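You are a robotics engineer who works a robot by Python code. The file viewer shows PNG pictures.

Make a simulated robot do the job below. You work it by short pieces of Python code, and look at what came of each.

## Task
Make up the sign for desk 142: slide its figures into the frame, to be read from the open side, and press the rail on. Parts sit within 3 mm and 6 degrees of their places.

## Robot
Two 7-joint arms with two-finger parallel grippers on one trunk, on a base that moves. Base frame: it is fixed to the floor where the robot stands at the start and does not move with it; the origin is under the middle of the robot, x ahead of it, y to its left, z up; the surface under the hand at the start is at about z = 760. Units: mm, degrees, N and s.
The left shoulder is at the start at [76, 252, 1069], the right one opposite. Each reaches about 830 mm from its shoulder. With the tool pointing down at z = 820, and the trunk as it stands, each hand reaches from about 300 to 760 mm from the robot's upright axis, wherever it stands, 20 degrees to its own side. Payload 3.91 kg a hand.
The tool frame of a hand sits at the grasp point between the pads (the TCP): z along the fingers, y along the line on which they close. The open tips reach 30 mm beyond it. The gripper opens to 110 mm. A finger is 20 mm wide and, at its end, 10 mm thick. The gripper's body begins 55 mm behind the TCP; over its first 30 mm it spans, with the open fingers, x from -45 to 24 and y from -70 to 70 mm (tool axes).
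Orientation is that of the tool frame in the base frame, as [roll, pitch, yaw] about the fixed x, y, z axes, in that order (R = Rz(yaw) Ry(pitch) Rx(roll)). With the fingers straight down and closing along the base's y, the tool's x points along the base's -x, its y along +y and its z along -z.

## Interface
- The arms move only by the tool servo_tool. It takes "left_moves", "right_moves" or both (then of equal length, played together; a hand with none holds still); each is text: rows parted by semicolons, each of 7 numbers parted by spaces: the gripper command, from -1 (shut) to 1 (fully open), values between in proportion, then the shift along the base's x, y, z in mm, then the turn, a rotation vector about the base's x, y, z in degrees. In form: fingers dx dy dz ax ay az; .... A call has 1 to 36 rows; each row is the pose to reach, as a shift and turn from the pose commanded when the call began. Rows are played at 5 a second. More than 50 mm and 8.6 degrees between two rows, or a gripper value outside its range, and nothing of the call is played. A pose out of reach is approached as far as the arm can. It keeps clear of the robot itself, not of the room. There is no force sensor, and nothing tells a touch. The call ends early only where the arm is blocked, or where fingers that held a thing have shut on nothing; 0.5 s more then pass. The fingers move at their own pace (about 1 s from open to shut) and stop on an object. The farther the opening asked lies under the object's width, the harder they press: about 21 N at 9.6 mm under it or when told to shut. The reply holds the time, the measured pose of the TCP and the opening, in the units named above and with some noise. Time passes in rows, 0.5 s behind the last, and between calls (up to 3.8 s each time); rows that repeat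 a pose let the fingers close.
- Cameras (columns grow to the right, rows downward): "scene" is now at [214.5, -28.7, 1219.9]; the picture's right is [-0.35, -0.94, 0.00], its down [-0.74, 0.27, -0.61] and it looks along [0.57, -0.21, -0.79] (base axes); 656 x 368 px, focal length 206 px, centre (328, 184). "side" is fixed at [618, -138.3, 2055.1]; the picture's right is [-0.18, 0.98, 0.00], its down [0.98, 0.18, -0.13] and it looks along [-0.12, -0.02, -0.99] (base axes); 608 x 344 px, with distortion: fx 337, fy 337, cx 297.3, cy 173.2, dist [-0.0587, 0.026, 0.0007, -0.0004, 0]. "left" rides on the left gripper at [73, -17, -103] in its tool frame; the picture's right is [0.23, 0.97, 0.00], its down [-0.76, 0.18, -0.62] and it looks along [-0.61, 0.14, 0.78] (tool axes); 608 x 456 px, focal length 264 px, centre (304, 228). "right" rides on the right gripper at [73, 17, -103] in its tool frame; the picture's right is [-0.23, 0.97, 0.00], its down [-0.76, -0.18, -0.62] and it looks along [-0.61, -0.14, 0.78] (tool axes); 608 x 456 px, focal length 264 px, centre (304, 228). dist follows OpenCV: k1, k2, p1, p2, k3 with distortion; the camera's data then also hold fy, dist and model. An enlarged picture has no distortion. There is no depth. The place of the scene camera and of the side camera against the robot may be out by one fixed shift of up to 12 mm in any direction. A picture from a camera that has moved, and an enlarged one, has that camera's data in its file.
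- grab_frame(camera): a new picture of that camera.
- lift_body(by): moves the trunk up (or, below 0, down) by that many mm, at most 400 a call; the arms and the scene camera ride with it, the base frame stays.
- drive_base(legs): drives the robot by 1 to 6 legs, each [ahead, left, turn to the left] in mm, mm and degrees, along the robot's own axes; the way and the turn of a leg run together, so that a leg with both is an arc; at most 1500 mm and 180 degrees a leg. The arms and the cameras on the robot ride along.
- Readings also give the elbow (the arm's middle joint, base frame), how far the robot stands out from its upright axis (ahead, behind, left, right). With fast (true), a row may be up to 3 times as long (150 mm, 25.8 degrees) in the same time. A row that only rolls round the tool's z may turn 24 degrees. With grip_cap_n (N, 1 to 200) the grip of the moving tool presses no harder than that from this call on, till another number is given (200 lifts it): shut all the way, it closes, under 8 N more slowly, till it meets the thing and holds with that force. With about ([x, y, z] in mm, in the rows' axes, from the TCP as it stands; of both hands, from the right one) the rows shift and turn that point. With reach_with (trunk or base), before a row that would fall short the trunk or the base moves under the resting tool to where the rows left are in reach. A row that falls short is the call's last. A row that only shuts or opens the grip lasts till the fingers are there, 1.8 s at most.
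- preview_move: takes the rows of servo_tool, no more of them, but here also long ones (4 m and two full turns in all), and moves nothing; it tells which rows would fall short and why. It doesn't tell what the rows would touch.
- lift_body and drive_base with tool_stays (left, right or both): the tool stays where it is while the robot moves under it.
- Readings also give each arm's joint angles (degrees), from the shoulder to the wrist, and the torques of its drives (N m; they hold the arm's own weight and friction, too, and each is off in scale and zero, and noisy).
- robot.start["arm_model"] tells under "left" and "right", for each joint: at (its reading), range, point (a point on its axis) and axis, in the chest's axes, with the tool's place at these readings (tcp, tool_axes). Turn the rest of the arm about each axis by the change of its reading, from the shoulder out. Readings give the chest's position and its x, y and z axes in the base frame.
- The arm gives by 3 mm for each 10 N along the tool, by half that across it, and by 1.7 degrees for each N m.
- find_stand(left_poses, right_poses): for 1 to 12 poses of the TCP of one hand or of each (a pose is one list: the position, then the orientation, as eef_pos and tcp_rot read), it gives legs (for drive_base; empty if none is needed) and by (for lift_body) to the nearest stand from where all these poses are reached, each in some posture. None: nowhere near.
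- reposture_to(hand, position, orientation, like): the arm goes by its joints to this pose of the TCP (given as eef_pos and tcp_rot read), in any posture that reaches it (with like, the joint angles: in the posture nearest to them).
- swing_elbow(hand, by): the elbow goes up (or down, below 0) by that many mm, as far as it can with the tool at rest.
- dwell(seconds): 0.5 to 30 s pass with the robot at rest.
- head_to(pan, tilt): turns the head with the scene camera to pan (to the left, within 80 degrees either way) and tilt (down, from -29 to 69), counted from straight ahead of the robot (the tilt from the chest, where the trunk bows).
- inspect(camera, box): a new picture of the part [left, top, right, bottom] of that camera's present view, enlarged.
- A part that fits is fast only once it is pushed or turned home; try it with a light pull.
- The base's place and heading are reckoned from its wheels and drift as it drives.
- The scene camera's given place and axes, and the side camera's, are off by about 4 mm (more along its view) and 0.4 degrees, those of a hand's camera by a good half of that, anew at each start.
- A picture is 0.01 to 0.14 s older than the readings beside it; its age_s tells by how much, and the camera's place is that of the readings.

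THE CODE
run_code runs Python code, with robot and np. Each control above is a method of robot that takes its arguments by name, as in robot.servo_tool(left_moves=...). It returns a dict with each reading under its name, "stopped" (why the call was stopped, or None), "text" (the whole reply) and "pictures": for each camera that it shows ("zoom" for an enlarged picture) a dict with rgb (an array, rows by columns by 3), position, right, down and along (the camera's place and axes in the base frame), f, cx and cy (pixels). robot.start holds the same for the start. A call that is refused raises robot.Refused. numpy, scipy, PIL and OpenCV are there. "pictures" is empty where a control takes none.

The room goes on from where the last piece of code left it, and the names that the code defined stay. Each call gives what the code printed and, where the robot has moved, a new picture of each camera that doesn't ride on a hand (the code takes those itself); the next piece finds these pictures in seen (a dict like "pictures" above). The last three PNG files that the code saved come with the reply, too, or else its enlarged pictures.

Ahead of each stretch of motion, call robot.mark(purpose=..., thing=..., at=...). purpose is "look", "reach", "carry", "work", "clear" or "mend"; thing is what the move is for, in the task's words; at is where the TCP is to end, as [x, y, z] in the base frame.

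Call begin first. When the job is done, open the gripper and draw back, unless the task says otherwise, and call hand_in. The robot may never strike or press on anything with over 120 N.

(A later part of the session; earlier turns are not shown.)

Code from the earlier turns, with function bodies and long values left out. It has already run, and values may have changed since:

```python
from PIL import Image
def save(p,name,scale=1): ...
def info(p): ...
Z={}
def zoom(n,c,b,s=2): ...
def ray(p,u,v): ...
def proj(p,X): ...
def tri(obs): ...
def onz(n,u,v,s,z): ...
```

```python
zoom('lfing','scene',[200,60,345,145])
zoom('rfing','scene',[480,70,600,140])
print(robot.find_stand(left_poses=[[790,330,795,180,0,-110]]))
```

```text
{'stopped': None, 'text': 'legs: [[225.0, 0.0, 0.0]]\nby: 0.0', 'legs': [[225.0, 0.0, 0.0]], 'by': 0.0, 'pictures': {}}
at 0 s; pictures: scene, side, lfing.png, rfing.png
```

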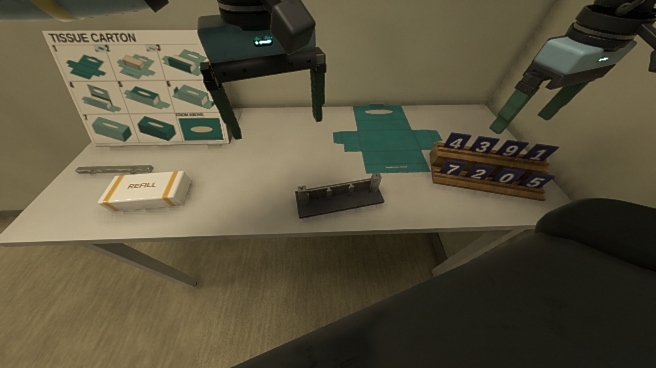

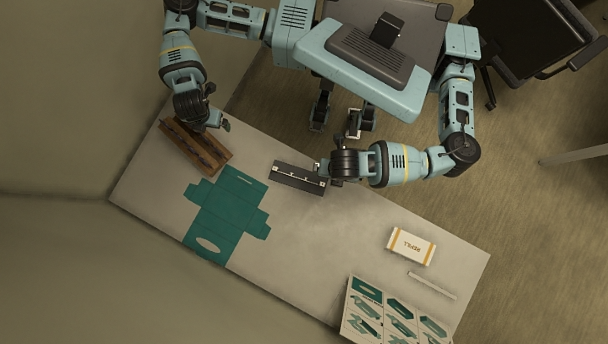

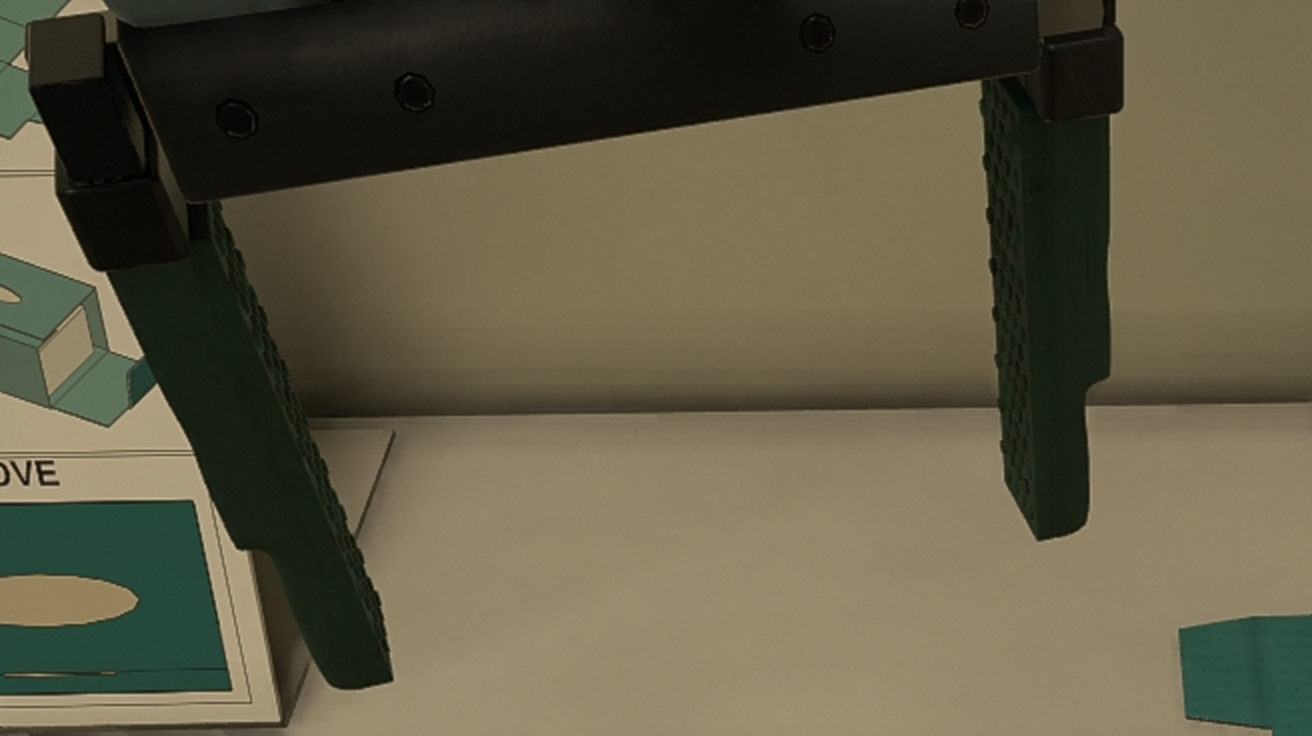

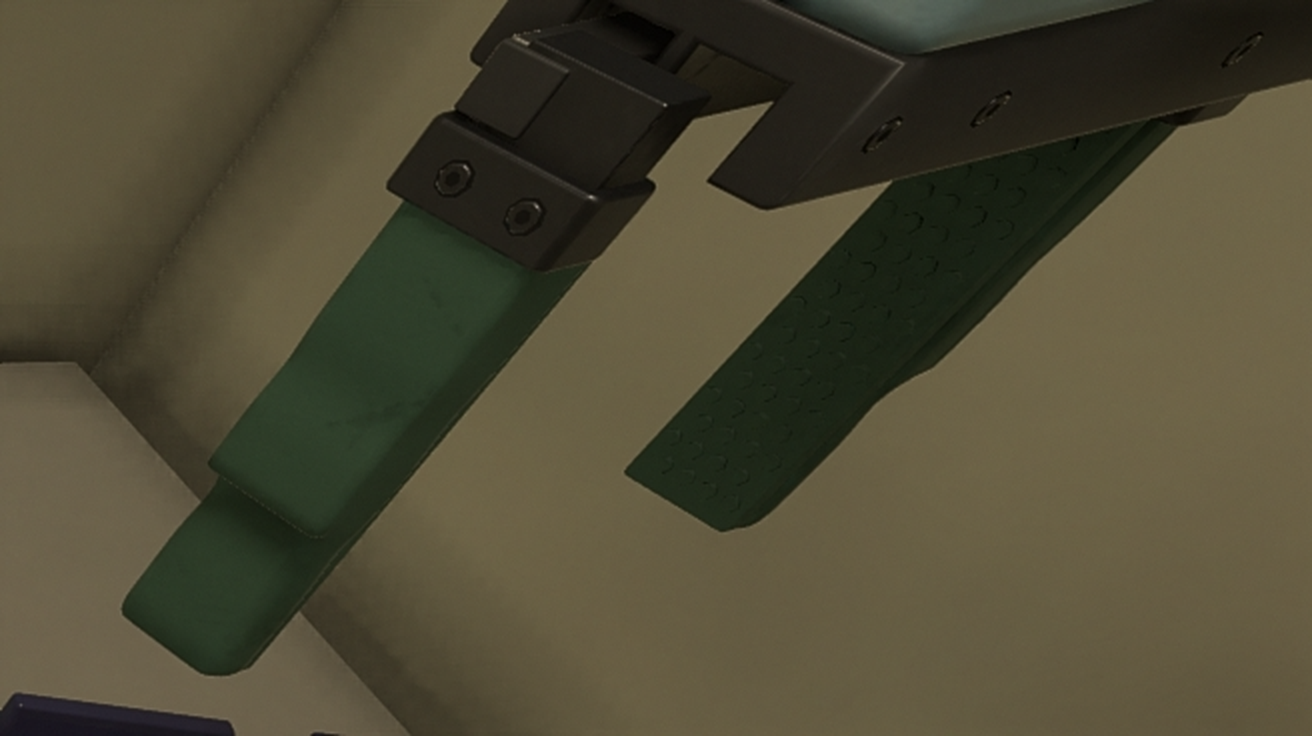

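```python
from scipy.spatial.transform import Rotation as Rot
from scipy.optimize import least_squares
def Rrpy(r): return Rot.from_euler('xyz',r,degrees=True).as_matrix()
CAM={}; ST={}
for n in ['frame','rack','rail','rackA','rackB','lfing','rfing']: CAM[n]='scene'
for n in ['sframe','srack','srail','srackA']: CAM[n]='side'
for n in ['left0','lframe']: CAM[n]='left'
for n in ['right0','rrack','rframe']: CAM[n]='right'
for n in CAM: ST[n]=robot.start
r=robot.grab_frame(camera='right'); print(r.keys()); print(r['text'])
P={};PR={}
def par(n,v,s=None):
    P[n]=float(v); PR[n]=(float(v),s if s else 300.)
for c,(st,sr) in {'scene':(8,.4),'side':(9,.4),'left':(2,.25),'right':(2,.25)}.items():
    for k in 'xyz': par(c+'_t'+k,0,st); par(c+'_r'+k,0,sr)
def cam(n,P_=None):
    Q=P_ or P; p=Z[n]; c=CAM[n]
    M=np.stack([p['right'],p['down'],p['along']],1)
    U,_,Vt=np.linalg.svd(M); M=U@Vt
    M2=M@Rot.from_rotvec([Q[c+'_r'+k] for k in 'xyz'],degrees=True).as_matrix()
    return dict(position=p['position']+M@np.array([Q[c+'_t'+k] for k in 'xyz']),right=M2[:,0],down=M2[:,1],along=M2[:,2],f=p['f'],cx=p['cx'],cy=p['cy'])
# object frames: a = along (to the robot's left), b = away from the robot, z up
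def objX(Q,o,a,b,z):
    t=np.radians(Q[o+'_yaw']);c,s=np.cos(t),np.sin(t)
    return np.array([Q[o+'_x']+c*b-s*a,Q[o+'_y']+s*b+c*a,Q['zt']+z])
def toolX(st,h,v): return np.array(st[h+'_eef_pos'])+Rrpy(st[h+'_tcp_rot'])@np.array(v)
par('zt',760,3)
for k,v in dict(F_x=477,F_y=-158,F_yaw=-7,pa=91,pw=9,pd=8,hp=68,hg=76,hw=50,ta=27,tw=6,tb=-6).items(): par(k,v)
par('fw',10,.7);par('fe',0,.7);par('fL',30,1);par('sx',24,5);par('sz',-62,10);par('sy1',55,10);par('sy2',30,10)
OBS=[]
def ob(n,expr,u,v,sig=1.5,s=2): OBS.append((n,expr,compile(expr,'e','eval'),u/s,v/s,sig/s))
def ev(code,n,Q):
    st=ST.get(n)
    env=dict(F=lambda a,b,z:objX(Q,'F',a,b,z),K=lambda a,b,z:objX(Q,'K',a,b,z),L=lambda a,b,z:objX(Q,'L',a,b,z),
      T=lambda h,x,y,z:toolX(st,h,[x,y,z]),tip=lambda h,sx,sy:toolX(st,h,[sx*Q['fw'],sy*(st[h+'_finger_gap']/2+Q['fe']),Q['fL']]),
      pt=lambda k:np.array([Q[k+'_x'],Q[k+'_y'],Q[k+'_z']]),tp=lambda k:np.array([Q[k+'_x'],Q[k+'_y'],Q['zt']+0.5]),np=np)
    env.update(EXTRA(Q,st))
    return eval(code,env,Q)
def EXTRA(Q,st): return {}
def post(sa,io,fb): return f"F({sa}*(pa+({io})*pw),{fb}*pd,hp)"
# order: front-outer, front-inner, back-inner, back-outer
def posts(n,sa,pts):
    for (io,fb),q in zip([(1,-1),(-1,-1),(-1,1),(1,1)],pts):
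        if q: ob(n,post(sa,io,fb),*q)
posts('frame',1,[(206,344),(294,330),(285,275),(195,288)])
posts('frame',-1,[(1109,190),(1028,203),(1004,153),(1084,141)])
posts('sframe',-1,[(247,214),(310,234),(292,286),(228,265)])
posts('sframe',1,[(950,446),(884,425),(868,477),(934,498)])
posts('lframe',-1,[(39,144),(148,187),(156,278),(45,236)])
posts('lframe',1,[(1073,563),(985,528),(967,598),(1051,631)])
posts('rframe',-1,[(458,572),(599,559),(555,665),(418,677)])
for n,sa,u,v in [('frame',1,237,290),('frame',-1,1065,151),('sframe',-1,263,244),('sframe',1,913,459),('lframe',-1,72,211),('lframe',1,1020,590),('rframe',-1,534,638)]: ob(n,f"F({sa}*pa,0,hg)",u,v)
for n,sa,sw,u,v in [('frame',1,1,513,334),('frame',1,-1,566,326),('frame',-1,1,757,293),('frame',-1,-1,808,285),('sframe',-1,-1,477,304),('sframe',-1,1,517,317),('sframe',1,-1,670,368),('sframe',1,1,711,381),('lframe',-1,-1,455,295),('lframe',-1,1,514,318),('lframe',1,-1,727,407),('lframe',1,1,782,428),('rframe',-1,-1,854,493),('rframe',-1,1,939,486)]: ob(n,f"F({sa}*ta+({sw})*tw,tb,hw)",u,v)
par('c1_x',532);par('c1_y',-262);par('c2_x',470);par('c2_y',-440);par('c3_x',600);par('c3_y',-230)
for n,u,v in [('frame',938,146),('sframe',187,496),('lframe',248,484),('rframe',98,835)]: ob(n,"tp('c1')",u,v)
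for n,u,v in [('rackA',213,531),('srackA',857,435),('srack',872,529)]: ob(n,"tp('c2')",u,v)
for n,h,L in [('left0','left',[(1,-1,407,290),(-1,-1,409,351),(1,1,803,376),(-1,1,775,427)]),('right0','right',[(1,-1,409,385),(-1,-1,436,436),(1,1,805,298),(-1,1,805,360)]),('lfing','left',[(1,1,393,681),(1,-1,1038,541),(-1,-1,1005,482)]),('rfing','right',[(-1,-1,624,472),(1,-1,722,531)])]:
    for sx,sy,u,v in L: ob(n,f"tip('{h}',{sx},{sy})",u,v,2.5)
for n,h,L in [('left0','left',[(249,517),(441,545),(840,605),(981,625)]),('right0','right',[(220,648),(362,627),(770,567),(966,538)]),('lfing','left',[(971,11),(816,33),(414,92),(236,118)]),('rfing','right',[None,(1243,50),(992,109),(884,135)])]:
    for y,q in zip(['-sy1','-sy2','sy2','sy1'],L):
        if q: ob(n,f"T('{h}',sx,{y},sz)",*q,2.5)
# rack
for k,v in dict(K_x=400,K_y=-530,K_yaw=-32,kl=120,kh2=45,kh1=6,kd1=50,kd2=45).items(): par(k,v)
for n,u,v in [('rackA',295,348),('srackA',764,455),('srack',810,539),('rrack',1111,651)]: ob(n,"K(kl,0,kh2)",u,v)
for n,u,v in [('rackB',870,402),('srack',297,59),('rrack',123,345)]: ob(n,"K(-kl,0,kh2)",u,v)
for n,u,v in [('rackA',247,643),('srackA',964,309),('rrack',1173,421)]: ob(n,"K(kl,-kd1,kh1)",u,v,2.5)
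for n,u,v in [('rackB',827,702),('rrack',190,69)]: ob(n,"K(-kl,-kd1,kh1)",u,v,2.5)
for n,u,v in [('rackA',270,190),('srackA',593,627)]: ob(n,"K(kl,kd2,kh2)",u,v,2)
ob('srack',"K(-kl,kd2,kh2)",188,167,2)
def solve(show=True,fix=(),thr=3):
    keys=[k for k in P if k not in fix]
    def res(x):
        Q=dict(P);Q.update(zip(keys,x));cs={n:cam(n,Q) for n in {o[0] for o in OBS}};out=[]
        for n,e,c,u,v,s in OBS: out.extend((proj(cs[n],ev(c,n,Q))-[u,v])/s)
        out.extend([(Q[k]-PR[k][0])/PR[k][1] for k in keys]);return np.array(out)
    s=least_squares(res,[P[k] for k in keys],loss='soft_l1',f_scale=2,x_scale='jac',max_nfev=30)
    P.update(zip(keys,map(float,s.x)));global SD
    SD=dict(zip(keys,np.sqrt(np.diag(np.linalg.inv(s.jac.T@s.jac)))))
    rr=s.fun[:2*len(OBS)].reshape(-1,2);print('rms',np.sqrt((rr**2).mean()))
    for o,q in zip(OBS,rr):
        if np.abs(q).max()>thr: print('  out',o[0],o[1],q)
    if show: print(', '.join(f"{k}={P[k]:.2f}±{SD[k]:.2f}" for k in keys))
solve()
```

```text
dict_keys(['stopped', 'text', 'taken', 'pictures'])
taken
rms 0.6972842726660192
scene_tx=-3.70±0.54, scene_rx=-0.19±0.14, scene_ty=8.75±0.96, scene_ry=0.11±0.07, scene_tz=2.99±0.86, scene_rz=-0.37±0.05, side_tx=-2.88±4.22, side_rx=-0.27±0.23, side_ty=2.82±4.79, side_ry=0.25±0.19, side_tz=1.18±2.18, side_rz=-0.29±0.08, left_tx=-1.61±0.23, left_rx=-0.28±0.14, left_ty=4.25±0.64, left_ry=0.09±0.09, left_tz=-0.29±0.74, left_rz=-0.00±0.07, right_tx=1.74±0.23, right_rx=0.00±0.14, right_ty=0.34±0.64, right_ry=0.03±0.10, right_tz=0.04±0.72, right_rz=0.11±0.07, zt=759.45±1.15, F_x=481.87±0.60, F_y=-155.91±0.27, F_yaw=-7.76±0.07, pa=91.49±0.15, pw=9.45±0.06, pd=7.52±0.06, hp=70.25±0.44, hg=77.18±0.52, hw=51.49±0.42, ta=28.07±0.11, tw=5.89±0.08, tb=-5.95±0.12, fw=9.44±0.18, fe=0.93±0.22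, fL=30.39±0.82, sx=23.76±0.32, sz=-63.76±0.84, sy1=45.72±0.17, sy2=25.12±0.13, c1_x=534.99±0.74, c1_y=-261.52±0.46, c2_x=476.44±0.68, c2_y=-442.23±0.72, c3_x=600.00±300.00, c3_y=-230.00±300.00, K_x=416.24±0.55, K_y=-571.41±0.87, K_yaw=-32.15±0.10, kl=139.56±0.34, kh2=48.88±0.53, kh1=6.57±0.70, kd1=60.02±0.41, kd2=59.49±0.46
at 0 s; pictures: none, as the robot has not moved
```

```python
import cv2
def tri(obs):
    A=np.zeros((3,3));b=np.zeros(3);rs=[]
    for n,u,v in obs:
        o,d=ray(cam(n),u/2,v/2);M=np.eye(3)-np.outer(d,d);A+=M;b+=M@o;rs.append((o,M))
    X=np.linalg.solve(A,b)
    return X,[round(float(np.linalg.norm(M@(X-o))),1) for o,M in rs]
def onz(n,u,v,z,s=2):
    o,d=ray(cam(n),u/s,v/s);return (o+d*(z-o[2])/d[2])
def loc(o,X):
    t=np.radians(P[o+'_yaw']);c,s=np.cos(t),np.sin(t);d=np.array(X)-[P[o+'_x'],P[o+'_y'],P['zt']]
    return np.array([-s*d[0]+c*d[1],c*d[0]+s*d[1],d[2]])
for nm,o in {'4 top L back':[('rackA',446,81),('srackA',570,480),('rrack',1045,830)],'4 top R back':[('rackA',670,111),('srackA',423,339),('rrack',877,787)],
 '4 top L front':[('rackA',449,96),('srackA',586,463),('rrack',1048,820)],
 '1 top L back':[('rackB',731,92),('rrack',272,622)],'1 top R back':[('rackB',968,123),('srack',199,97),('rrack',48,562)],
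 '2 top L back':[('rackA',709,436),('srackA',591,140),('rrack',881,509)],'2 top R back':[('rackA',942,470),('srackA',449,5),('rrack',699,455)],
 '2 top L front':[('rackA',714,456),('srackA',606,124),('rrack',885,493)],
 'lip':[('rackA',300,270),('srackA',700,505)],'lipb':[('rackA',299,248),('srackA',681,525)],'lip2':[('rackA',295,229),('srackA',656,549)]}.items():
    X,e=tri(o);print(nm,X,loc('K',X),e)
for nm,o in {'rail near R':[('rail',826,266),('srail',376,243)],'rail far R':[('rail',849,231),('srail',357,283)],'rail near L':[('rail',149,284),('srail',918,539)],'rail far L':[('rail',181,247),('srail',899,579)],'box':[('rail',1146,286),('srail',582,186)]}.items():
    X,e=tri(o);print(nm,X,e)
zw=P['zt']+P['hw']
for n,u,v in [('lframe',473,318),('lframe',496,327),('lframe',494,361),('lframe',468,350),('lframe',600,404),('lframe',600,420),('lframe',513,333),('lframe',221,197),('rframe',868,512),('rframe',905,510),('rframe',884,554),('rframe',846,557),('rframe',1000,544),('rframe',1000,564)]: print(n,loc('F',onz(n,u,v,zw)))
print(loc('F',tri([('frame',513,432),('lframe',812,396)])[0]),loc('F',tri([('frame',1059,342),('rframe',238,453)])[0]))
```

```text
4 top L back [ 510.83 -481.33  866.35] [126.61  32.15 106.91] [0.5, 0.8, 1.2]
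4 top R back [ 484.63 -523.09  866.46] [ 77.31  32.19 107.01] [0.2, 0.4, 0.6]
4 top L front [ 506.58 -478.98  866.37] [126.33  27.29 106.93] [0.0, 0.2, 0.2]
1 top L back [ 401.18 -652.7   867.54] [-76.83  30.51 108.1 ] [0.2, 0.2]
1 top R back [ 375.69 -696.58  866.04] [-127.54   32.29  106.59] [0.4, 0.3, 0.5]
2 top L back [ 423.65 -506.77  824.86] [ 58.68 -28.13  65.41] [0.1, 0.4, 0.4]
2 top R back [ 397.59 -548.44  825.47] [  9.52 -28.01  66.02] [0.5, 0.7, 0.7]
2 top L front [ 419.17 -504.3   824.25] [ 58.38 -33.23  64.8 ] [0.4, 0.4, 0.5]
lip [ 506.91 -463.45  816.78] [139.67  19.31  57.33] [0.0, 0.0]
lipb [ 512.64 -466.74  818.12] [139.92  25.91  58.67] [0.1, 0.1]
lip2 [ 519.58 -471.73  816.98] [139.39  34.44  57.53] [0.0, 0.0]
rail near R [750.84 319.31 772.46] [0.6, 0.6]
rail far R [764.9  314.92 772.37] [0.7, 0.7]
rail near L [812.3  510.78 772.36] [0.1, 0.1]
rail far L [825.99 505.87 773.14] [0.0, 0.0]
box [727.27 306.91 774.01] [72.7, 72.7]
lframe [-30.14  -3.12  51.49]
lframe [-25.54  -3.18  51.49]
lframe [-25.37   3.31  51.49]
lframe [-30.65   3.2   51.49]
lframe [-3.39  3.4  51.49]
lframe [-2.97  6.49 51.49]
lframe [-22.12  -3.35  51.49]
lframe [-78.51  -6.36  51.49]
rframe [-30.64  -3.11  51.49]
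rframe [-25.4   -2.9   51.49]
rframe [-25.14   3.51  51.49]
rframe [-30.52   3.44  51.49]
rframe [-8.84  3.59 51.49]
rframe [-7.21  6.69 51.49]
[34.02 -6.28 13.45] [-101.02   -7.26   12.16]
at 0 s; pictures: none, as the robot has not moved
```

```python
zoom('sall','side',[0,0,608,344]);CAM['sall']='side'
zoom('scright','scene',[400,60,656,300]);CAM['scright']='scene'
S=dict(robot.start)
def Rdown(yaw): return Rot.from_euler('z',yaw,degrees=True).as_matrix()@np.diag([-1.,1,-1])
CMD={h:[np.array(S[h+'_eef_pos'],float),Rrpy(S[h+'_tcp_rot'])] for h in ['left','right']}
def row(h,g,p,R):
    d=np.array(p)-CMD[h][0];rv=Rot.from_matrix(R@CMD[h][1].T).as_rotvec(degrees=True)
    return f"{g:.4f} "+' '.join(f'{x:.3f}' for x in [*d,*rv])
K=lambda a,b,z:objX(P,'K',a,b,z);F=lambda a,b,z:objX(P,'F',a,b,z)
RK=Rdown(P['K_yaw']-90);RF=Rdown(P['F_yaw']-90)
seq=[(K(34,-30,140),RK),(K(34,-30,80),RK),(K(34,-30,160),RK),(F(-56,0,160),RF),(F(-56,0,85),RF),(K(102,30,180),RK),(K(102,30,122),RK),(F(0,0,160),RF),(K(-102,30,200),RK),(K(-102,30,122),RK),(F(56,0,160),RF),(F(56,0,85),RF)]
r=robot.preview_move(right_moves=';'.join(row('right',0,p,R) for p,R in seq[:3]));print(r['text'])
r=robot.preview_move(right_moves=';'.join(row('right',0,p,R) for p,R in seq),left_moves=';'.join(row('left',0,[560,300,1000],Rdown(70)) for p,R in seq));print(r['text'])
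for yw in [72.3,-107.7]:
    r=robot.preview_move(left_moves=row('left',0,[600,300,1000],Rdown(yw))+';'+row('left',0,[788.5,412.7,793],Rdown(yw)));print(yw,r['text'])
    print(robot.find_stand(left_poses=[[788.5,412.7,793,180,0,180+yw-360*(yw>0)],[788.5,412.7,880,180,0,180+yw-360*(yw>0)],[482,-156,860,180,0,190+yw-360*(yw>0)]])['text'])
```

```text
every row is in reach
right hand would fall short: row 11, 12 (row 11: joint 2 at its end (1 is at the shoulder); short by 22.0 mm and 1.0 degrees; the last pose is in reach with the trunk moved by 50.0 mm; with reach_with the robot looks for a place from which the rows are in reach)
72.3 left hand would fall short: row 2 (row 2: the arm is stretched; short by 125.0 mm and 0.0 degrees; no clear posture reaches the last pose from here; it does with the base 200.0 mm ahead and 0.0 to the left; with reach_with the robot looks for a place from which the rows are in reach)
legs: [[150.0, 75.0, 0.0], [0.0, 0.0, -15.0]]
by: 0.0
-107.7 left hand would fall short: row 1, 2 (row 1: joint 7 at its end (1 is at the shoulder); short by 178.0 mm and 52.0 degrees; no clear posture reaches the last pose from here; it does with the base 200.0 mm ahead and 0.0 to the left; with reach_with the robot looks for a place from which the rows are in reach)
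legs: [[150.0, 75.0, 0.0], [0.0, 0.0, -15.0]]
by: 0.0
at 0 s; pictures: scene, side, sall.png, scright.png
```

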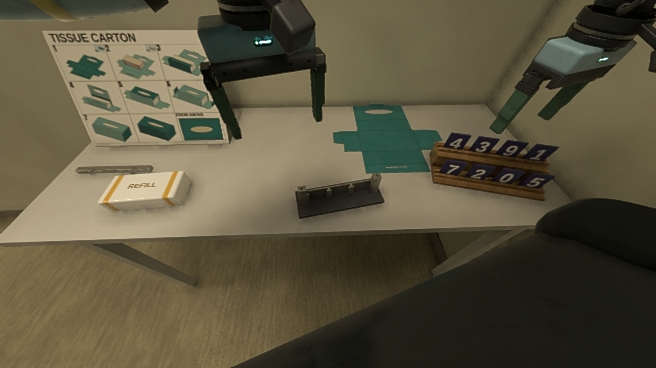

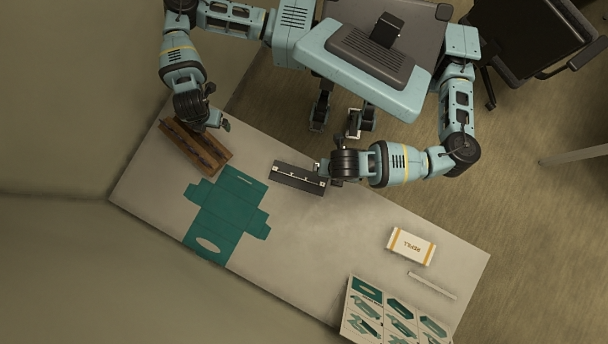

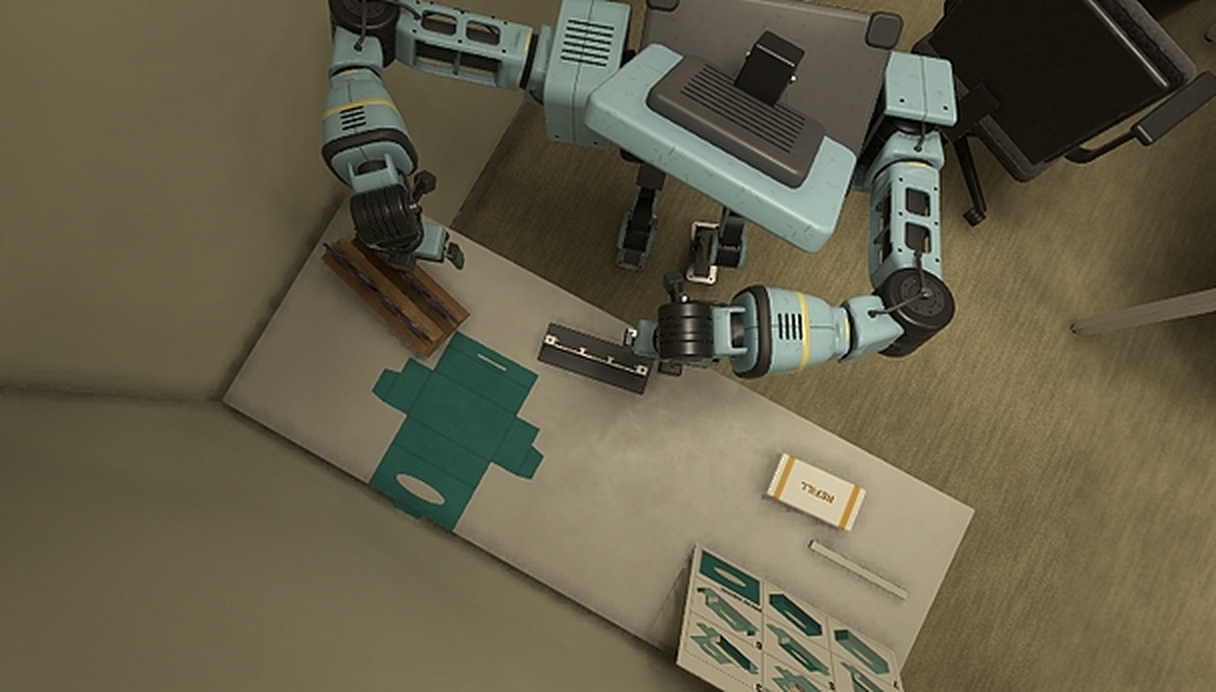

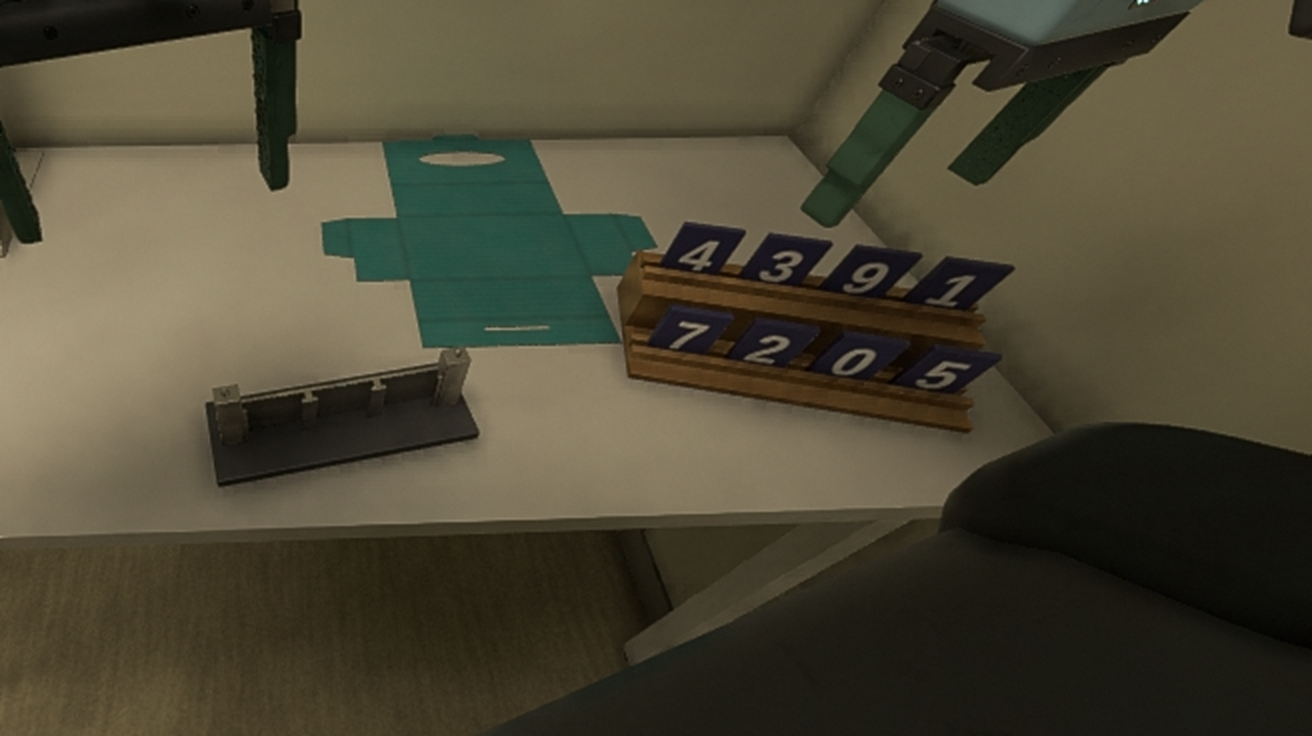

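```python
for u,v,z in [(456,218,0),(525,103,0),(223,400,760),(343,197,760),(974,511,760),(900,670,760),(600,307,760),(455,535,760),(1073,328,0),(975,217,30),(628,268,50),(702,282,50),(890,15,300),(897,45,300),(655,5,300),(1022,180,480)]: print((u,v),onz('sall',u,v,z))
print(tri([('sall',697,545),('lfing',10,10)]))
AM=robot.start['arm_model']
def fk(h,q,st=None):
    st=st or S;m=AM[h];R=np.eye(3);t=np.zeros(3);pts=[]
    for i in range(7):
        p=np.array(m['point'][i]);a=np.array(m['axis'][i]);a=a/np.linalg.norm(a)
        pts.append(R@p+t)
        Ri=Rot.from_rotvec(a*np.radians(q[i]-m['at'][i])).as_matrix()
        t=t+R@(p-Ri@p);R=R@Ri
    C=np.array(st['chest axes']).T;c=np.array(st['chest position'])
    return c+C@(R@np.array(m['tcp'])+t),C@R@np.array(m['tool_axes']).T,[c+C@p for p in pts]
print(fk('right',AM['right']['at'])[:2])
def ik(h,p,R,q0,ez=None,st=None):
    rg=np.array(AM[h]['range'])
    def f(q):
        a,B,pts=fk(h,q,st)
        return np.r_[a-p,Rot.from_matrix(B@R.T).as_rotvec(degrees=True)*5,(q-q0)*0.01,[] if ez is None else [(pts[3][2]-ez)*0.1]]
    s=least_squares(f,np.clip(q0,rg[:,0]+.01,rg[:,1]-.01),bounds=(rg[:,0],rg[:,1]));return s.x,np.abs(s.fun[:6]).max(),fk(h,s.x,st)[2][3]
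for ez in [None,1080,1020]:
    q=np.array(AM['right']['at']);print(ez)
    for p,R in seq:
        q,e,el=ik('right',p,R,q,ez);print(p.round(),q.round(),round(e,1),el.round())
```

```text
(456, 218) [  31.79 -696.85    0.  ]
(525, 103) [-397.88 -554.18    0.  ]
(223, 400) [ 698.87 -865.22  760.  ]
(343, 197) [ 249.36 -728.46  760.  ]
(974, 511) [639.36 622.64 760.  ]
(900, 670) [957.87 518.1  760.  ]
(600, 307) [ 377.45 -166.99  760.  ]
(455, 535) [ 868.94 -360.41  760.  ]
(1073, 328) [  21.21 1318.46    0.  ]
(975, 217) [-272.95  951.32   30.  ]
(628, 268) [ 104.77 -117.6    50.  ]
(702, 282) [105.96 118.97  50.  ]
(890, 15) [-711.41  493.6   300.  ]
(897, 45) [-622.71  525.54  300.  ]
(655, 5) [-614.24 -182.31  300.  ]
(1022, 180) [-192.35  814.44  480.  ]
(array([ 765.01,   64.86, 1016.18]), [10.4, 10.4])
(array([ 387.83, -465.6 , 1012.11]), array([[-1.,  0.,  0.],
       [ 0.,  1.,  0.],
       [-0.,  0., -1.]]))
None
[ 409. -527.  899.] [ 28. 107.  -7. 106. -77.  75. -44.] 0.0 [ 112. -572. 1160.]
[ 409. -527.  839.] [ 18. 103.  -4. 106. -82.  69. -42.] 0.0 [ 123. -576. 1134.]
[ 409. -527.  919.] [ 30. 108.  -7. 106. -75.  77. -44.] 0.0 [ 109. -569. 1169.]
[ 474. -211.  919.] [-13. 147.  39. 113. -61.  59. -27.] 0.0 [ 298. -417. 1257.]
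[ 474. -211.  844.] [-24. 147.  39. 113. -72.  53. -21.] 0.0 [ 329. -417. 1213.]
[ 496. -501.  939.] [ -6. 116.  28.  91. -69.  78. -44.] 0.0 [ 195. -544. 1181.]
[ 496. -501.  881.] [-12. 116.  27.  92. -71.  71. -44.] 0.0 [ 205. -545. 1165.]
[ 482. -156.  919.] [-28. 147.  59. 110. -70.  70. -16.] 0.0 [ 337. -412. 1204.]
[ 387. -674.  959.] [ 32. 114. -18.  80. -63.  78. -75.] 0.0 [ 105. -560. 1197.]
[ 387. -674.  881.] [ 28. 108. -20.  82. -67.  71. -73.] 0.0 [ 111. -571. 1162.]
[ 489. -100.  919.] [-53. 147.  90. 107. -85.  90.  -8.] 13.8 [ 370. -408. 1098.]
[ 489. -100.  844.] [-63. 147.  90. 107. -95.  87.  -8.] 13.7 [ 371. -408. 1044.]
1080
[ 409. -527.  899.] [ 34.  92.   0. 106. -88.  92. -41.] 0.0 [ 106. -585. 1080.]
[ 409. -527.  839.] [ 71.  90. -46. 106. -92.  84. -41.] 0.1 [ 108. -584. 1065.]
[ 409. -527.  919.] [ 94.  90. -55. 106. -88.  97. -41.] 0.0 [ 108. -584. 1073.]
[ 474. -211.  919.] [124.  48. -85. 113. -87.  95. -16.] 0.0 [ 322. -478. 1080.]
[ 474. -211.  844.] [ 125.   47. -101.  113.  -91.   82.  -16.] 0.0 [ 323. -477. 1080.]
[ 496. -501.  939.] [125.  74. -84.  91. -89.  99. -40.] 0.0 [ 198. -563. 1080.]
[ 496. -501.  881.] [129.  74. -98.  92. -88.  88. -40.] 0.0 [ 194. -564. 1080.]
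[ 482. -156.  919.] [123.  39. -85. 110. -87.  95. -11.] 0.0 [ 355. -436. 1080.]
[ 387. -674.  959.] [118.  91. -72.  80. -93. 104. -69.] 0.0 [ 101. -585. 1078.]
[ 387. -674.  881.] [ 89.  93. -59.  82. -88.  88. -69.] 0.0 [  92. -586. 1079.]
[ 489. -100.  919.] [123.  29. -85. 104. -87.  95.  -7.] 0.0 [ 381. -388. 1080.]
[ 489. -100.  844.] [ 125.   29. -100.  104.  -90.   81.   -7.] 0.0 [ 382. -386. 1080.]
1020
[ 409. -527.  899.] [ 39.  80.   4. 106. -96. 104. -42.] 0.0 [ 113. -580. 1020.]
[ 409. -527.  839.] [ 31.  81.   1. 106. -98.  93. -42.] 0.0 [ 105. -581. 1020.]
[ 409. -527.  919.] [ 45.  80.   2. 106. -96. 107. -42.] 0.0 [ 118. -580. 1020.]
[ 474. -211.  919.] [108.  45. -65. 113. -94. 107. -16.] 0.0 [ 327. -467. 1020.]
[ 474. -211.  844.] [109.  47. -80. 113. -98.  93. -17.] 0.0 [ 318. -477. 1020.]
[ 496. -501.  939.] [  93.   68.  -41.   91. -101.  112.  -42.] 0.0 [ 212. -553. 1020.]
[ 496. -501.  881.] [ 91.  71. -50.  92. -99. 101. -41.] 0.0 [ 197. -559. 1020.]
[ 482. -156.  919.] [109.  36. -68. 110. -95. 107. -11.] 0.0 [ 358. -424. 1020.]
[ 387. -674.  959.] [ 170.   91. -123.   80.  -94.  105.  -69.] 0.4 [ 101. -585. 1073.]
[ 387. -674.  881.] [ 170.   94. -134.   82.  -93.   93.  -69.] 0.3 [  92. -585. 1056.]
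[ 489. -100.  919.] [111.  27. -69. 104. -96. 107.  -8.] 0.0 [ 382. -376. 1020.]
[ 489. -100.  844.] [112.  29. -84. 104. -98.  94.  -8.] 0.0 [ 377. -388. 1020.]
at 0 s; pictures: none, as the robot has not moved
```

```python
hov=K(34,-30.3,200)
q0=np.array(AM['right']['at'])
for q1g in [[125,87,-85,106,-88,95,-41],[105,87,-60,106,-88,95,-41]]:
    q1,e,el=ik('right',hov,RK,np.array(q1g,float));print(q1,e,el)
    for t in np.linspace(0,1,7):
        p,R,pts=fk('right',q0+(q1-q0)*t);print('  ',p.round(),R[:,2],pts[3].round(),round(pts[3][:2]@[.315,.949]+651))
    q=q1
    for p,R in seq:
        q,e,el=ik('right',p,R,q);print(p.round(),q.round(),round(e,1),el.round())
```

```text
[127.83  88.52 -82.42 104.8  -86.32 103.09 -41.12] 0.00018467691893420124 [ 113.93 -583.78 1077.99]
   [ 388. -466. 1012.] [ 0.  0. -1.] [ 101. -572. 1162.] 140
   [ 379. -494. 1004.] [ 0.01  0.01 -1.  ] [  83. -578. 1143.] 129
   [ 375. -512.  991.] [ 0.02  0.03 -1.  ] [  75. -582. 1122.] 122
   [ 377. -522.  977.] [ 0.02  0.05 -1.  ] [  76. -584. 1102.] 120
   [ 384. -526.  966.] [ 0.02  0.06 -1.  ] [  84. -585. 1087.] 122
   [ 396. -526.  959.] [ 0.01  0.04 -1.  ] [  98. -585. 1078.] 127
   [ 409. -527.  959.] [-0.  0. -1.] [ 114. -584. 1078.] 133
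[ 409. -527.  899.] [123.  90. -88. 106. -89.  93. -41.] 0.0 [ 106. -585. 1072.]
[ 409. -527.  839.] [118.  90. -93. 106. -92.  83. -41.] 0.0 [ 108. -584. 1066.]
[ 409. -527.  919.] [124.  90. -86. 106. -88.  97. -41.] 0.0 [ 108. -584. 1074.]
[ 474. -211.  919.] [125.  48. -86. 113. -86.  94. -16.] 0.0 [ 322. -478. 1083.]
[ 474. -211.  844.] [117.  48. -91. 113. -94.  87. -17.] 0.0 [ 321. -479. 1051.]
[ 496. -501.  939.] [126.  74. -85.  91. -89.  99. -40.] 0.0 [ 197. -563. 1081.]
[ 496. -501.  881.] [120.  75. -88.  92. -90.  91. -40.] 0.0 [ 194. -565. 1068.]
[ 482. -156.  919.] [125.  39. -87. 110. -86.  94. -11.] 0.0 [ 354. -436. 1087.]
[ 387. -674.  959.] [129.  91. -83.  80. -93. 104. -69.] 0.0 [ 101. -585. 1077.]
[ 387. -674.  881.] [122.  93. -90.  82. -90.  90. -69.] 0.0 [  92. -586. 1070.]
[ 489. -100.  919.] [127.  29. -90. 104. -85.  92.  -7.] 0.0 [ 380. -389. 1097.]
[ 489. -100.  844.] [120.  29. -94. 104. -93.  86.  -7.] 0.0 [ 381. -388. 1060.]
[105.61  88.3  -59.67 104.8  -86.79 103.78 -41.08] 0.00020465276691783435 [ 114.76 -583.75 1074.63]
   [ 388. -466. 1012.] [ 0.  0. -1.] [ 101. -572. 1162.] 140
   [ 382. -490. 1005.] [ 0.01  0.01 -1.  ] [  87. -577. 1144.] 131
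   [ 380. -508.  994.] [ 0.02  0.02 -1.  ] [  81. -581. 1125.] 125
   [ 381. -519.  982.] [ 0.02  0.03 -1.  ] [  82. -584. 1107.] 123
   [ 387. -525.  971.] [ 0.01  0.04 -1.  ] [  88. -585. 1091.] 124
   [ 396. -527.  963.] [ 0.01  0.03 -1.  ] [ 100. -585. 1080.] 127
   [ 409. -527.  959.] [-0.  0. -1.] [ 115. -584. 1075.] 133
[ 409. -527.  899.] [100.  90. -65. 106. -89.  93. -41.] 0.0 [ 106. -585. 1072.]
[ 409. -527.  839.] [ 95.  90. -70. 106. -92.  83. -41.] 0.0 [ 108. -584. 1065.]
[ 409. -527.  919.] [102.  90. -63. 106. -88.  97. -41.] 0.0 [ 108. -584. 1073.]
[ 474. -211.  919.] [111.  46. -70. 113. -92. 104. -16.] 0.0 [ 326. -471. 1035.]
[ 474. -211.  844.] [ 104.   47.  -75.  113. -100.   97.  -18.] 0.0 [ 316. -474. 1003.]
[ 496. -501.  939.] [112.  73. -67.  91. -93. 103. -41.] 0.0 [ 201. -561. 1059.]
[ 496. -501.  881.] [106.  74. -69.  92. -94.  95. -41.] 0.0 [ 195. -563. 1047.]
[ 482. -156.  919.] [114.  37. -74. 110. -92. 103. -11.] 0.0 [ 357. -430. 1040.]
[ 387. -674.  959.] [117.  91. -71.  80. -92. 104. -69.] 0.0 [ 101. -585. 1078.]
[ 387. -674.  881.] [110.  93. -79.  82. -89.  90. -69.] 0.0 [  92. -586. 1073.]
[ 489. -100.  919.] [121.  29. -82. 104. -89.  97.  -7.] 0.0 [ 382. -387. 1070.]
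[ 489. -100.  844.] [115.  29. -87. 104. -96.  91.  -8.] 0.0 [ 379. -389. 1033.]
at 0 s; pictures: none, as the robot has not moved
```

```python
def rpy(R): return Rot.from_matrix(R).as_euler('xyz',degrees=True).tolist()
robot.mark(purpose='reach',thing='figure 2',at=K(34,-30.3,80.5).round(1).tolist())
r=robot.reposture_to(hand='right',position=hov.tolist(),orientation=rpy(RK),like=[120,88.5,-75,104.8,-86.5,103,-41])
print(r['text']);S=r;CMD['right']=[hov.copy(),RK.copy()]
def zoom(n,c,b=None,s=2,sv=True):
    if b is None: p=robot.grab_frame(camera=c)['pictures'][c]
    else: p=robot.inspect(camera=c,box=[int(round(x)) for x in b])['pictures']['zoom']
    Z[n]=p;CAM[n]=c;ST[n]=S
    if sv: save(p,n+'.png',s)
    return p
zoom('r1','right');info(Z['r1'])
print(robot.preview_move(right_moves=';'.join(row('right',0,p,R) for p,R in seq),left_moves=';'.join(row('left',0,[500,420,1000],Rdown(87)) for p,R in seq))['text'])
```

```text
time_s: 3.8
left_eef_pos: [478.8, -44.3, 1048.1]
left_tcp_rot: [180.0, 0.0, -179.9]
left_finger_gap: 110.1
left_joint angles: [141.6, 4.3, -86.7, 80.7, -71.1, 97.7, -101.6]
left_joint torques: [17.02, 2.57, 7.15, -2.11, 0.12, -0.03, 0.07]
left_elbow: [390.0, 247.0, 1188.0]
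right_eef_pos: [409.4, -525.9, 960.0]
right_tcp_rot: [-179.9, 0.2, 57.9]
right_finger_gap: 109.8
right_joint angles: [91.2, 87.6, -45.0, 104.6, -87.4, 104.5, -41.0]
right_joint torques: [10.01, 8.54, 11.18, -0.04, 0.08, -0.12, -0.1]
right_elbow: [119.0, -583.3, 1073.4]
trunk travel left (down, up): [-332.0, 182.0]
robot x, y, heading: [-0.8, -1.5, -0.1]
stands out: [523.0, 310.0, 317.0, 644.0]
chest position: [57.7, -0.1, 1082.0]
chest axes: [[0.8509, 0.0, -0.5254], [0.0, 1.0, 0.0], [0.5254, 0.0, 0.8509]]
head pan, tilt: [-20.3, 52.3]
{'position': array([ 461.6, -474.3, 1062.3]), 'right': array([ 0.7 , -0.71, -0.  ]), 'down': array([-0.55, -0.55,  0.62]), 'along': array([-0.45, -0.44, -0.78]), 'f': 263.6, 'cx': 304.0, 'cy': 228.0, 'age_s': 0.042, 'rgb': (456, 608, 3)}
every row is in reach
at 4 s; pictures: scene, side, r1.png
```

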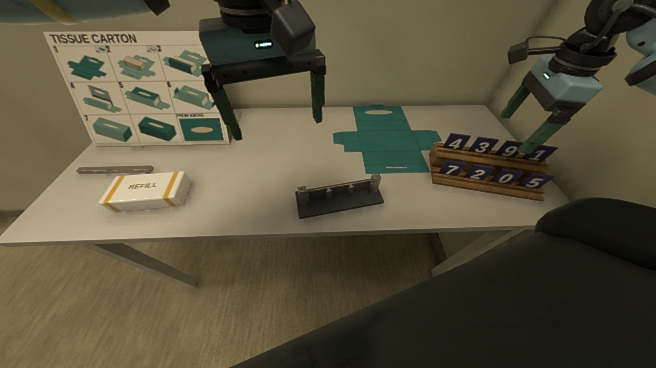

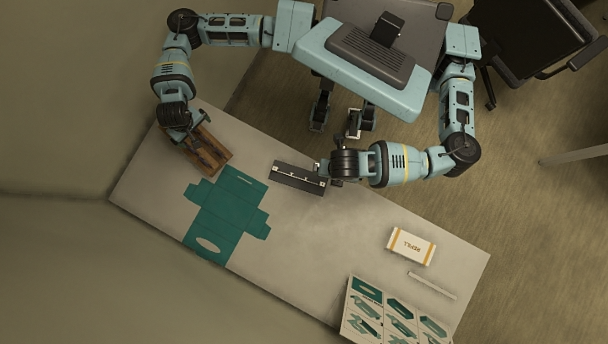

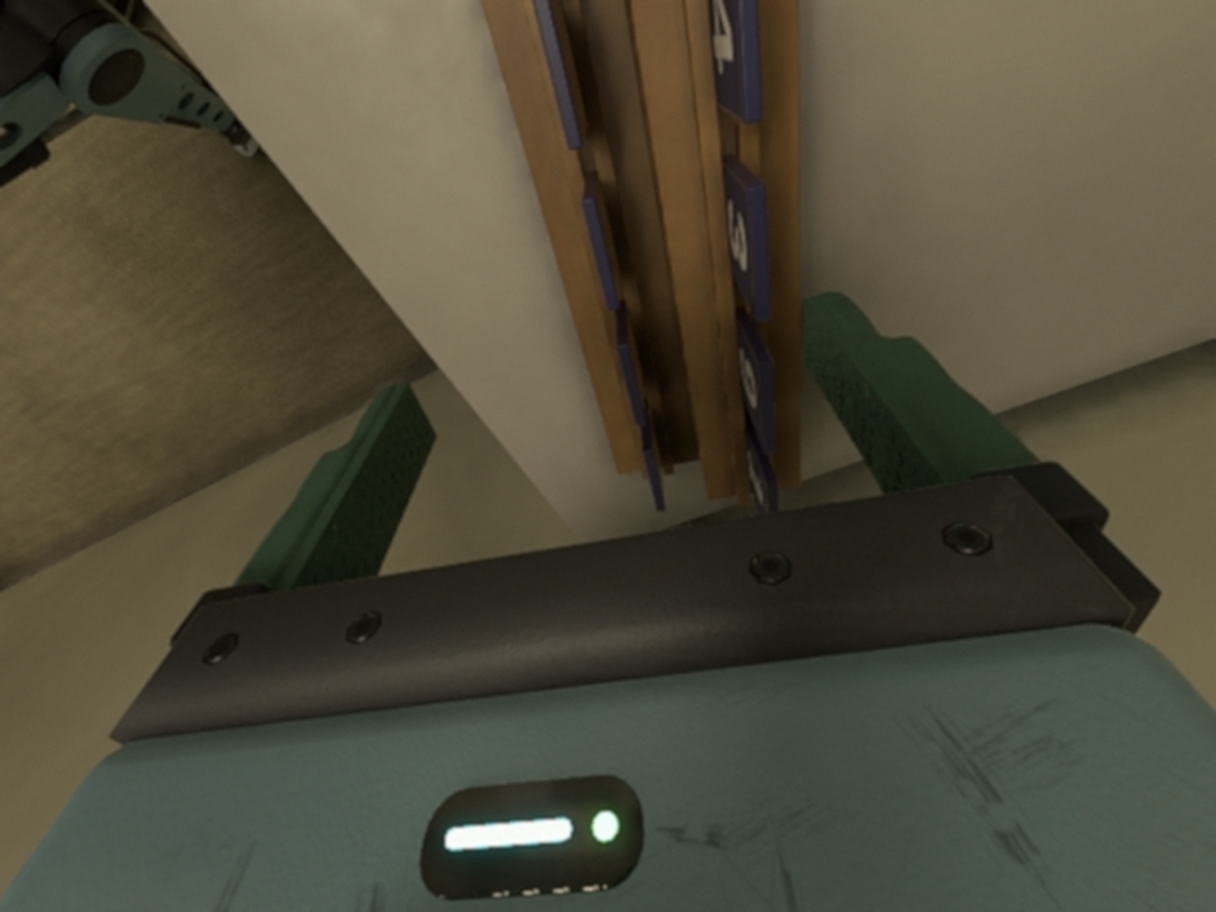

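```python
from PIL import ImageDraw
import itertools
def boxE(fn,a,b,z):
    c={k:fn(a[k[0]],b[k[1]],z[k[2]]) for k in itertools.product([0,1],repeat=3)}
    return [(c[k],c[j]) for k in c for j in c if k<j and sum(x!=y for x,y in zip(k,j))==1]
def overlay(n,E,s=2,gam=0.7,out=None,pts=()):
    a=(255*(Z[n]['rgb']/255.)**gam).astype(np.uint8)
    im=np.array(Image.fromarray(a).resize((a.shape[1]*s,a.shape[0]*s),Image.LANCZOS));c=cam(n);o=im.copy()
    for A,B in E:
        if min((A-c['position'])@c['along'],(B-c['position'])@c['along'])<5: continue
        p=((proj(c,np.array([A,B]))*s-.5)*16).round().astype(int);cv2.line(o,tuple(map(int,p[0])),tuple(map(int,p[1])),(0,255,80),1,cv2.LINE_AA,4)
    Image.fromarray((im*.45+o*.55).astype(np.uint8)).save((out or n+'_o')+'.png')
def bright(n,s=2,gam=0.65): overlay(n,[],s,gam,out=n)
def tileE(a,b,z0): return boxE(K,(a-25,a+25),(b-2.5,b+2.5),(z0+9,z0+58.3))
def rackE():
    E=boxE(K,(-P['kl'],P['kl']),(0,P['kd2']),(P['kh2'],P['kh2']))+boxE(K,(-P['kl'],P['kl']),(-P['kd1'],0),(P['kh1'],P['kh1']))
    for a in (-102,-34,34,102): E+=tileE(a,30,P['kh2'])+tileE(a,-30,P['kh1'])
    return E
zoom('r1a','right',[250,50,410,170],sv=False);bright('r1a');overlay('r1a',rackE())
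zoom('r1b','right',[280,150,440,270],sv=False);bright('r1b')
```

```text
at 4 s; pictures: r1a.png, r1a_o.png, r1b.png
```

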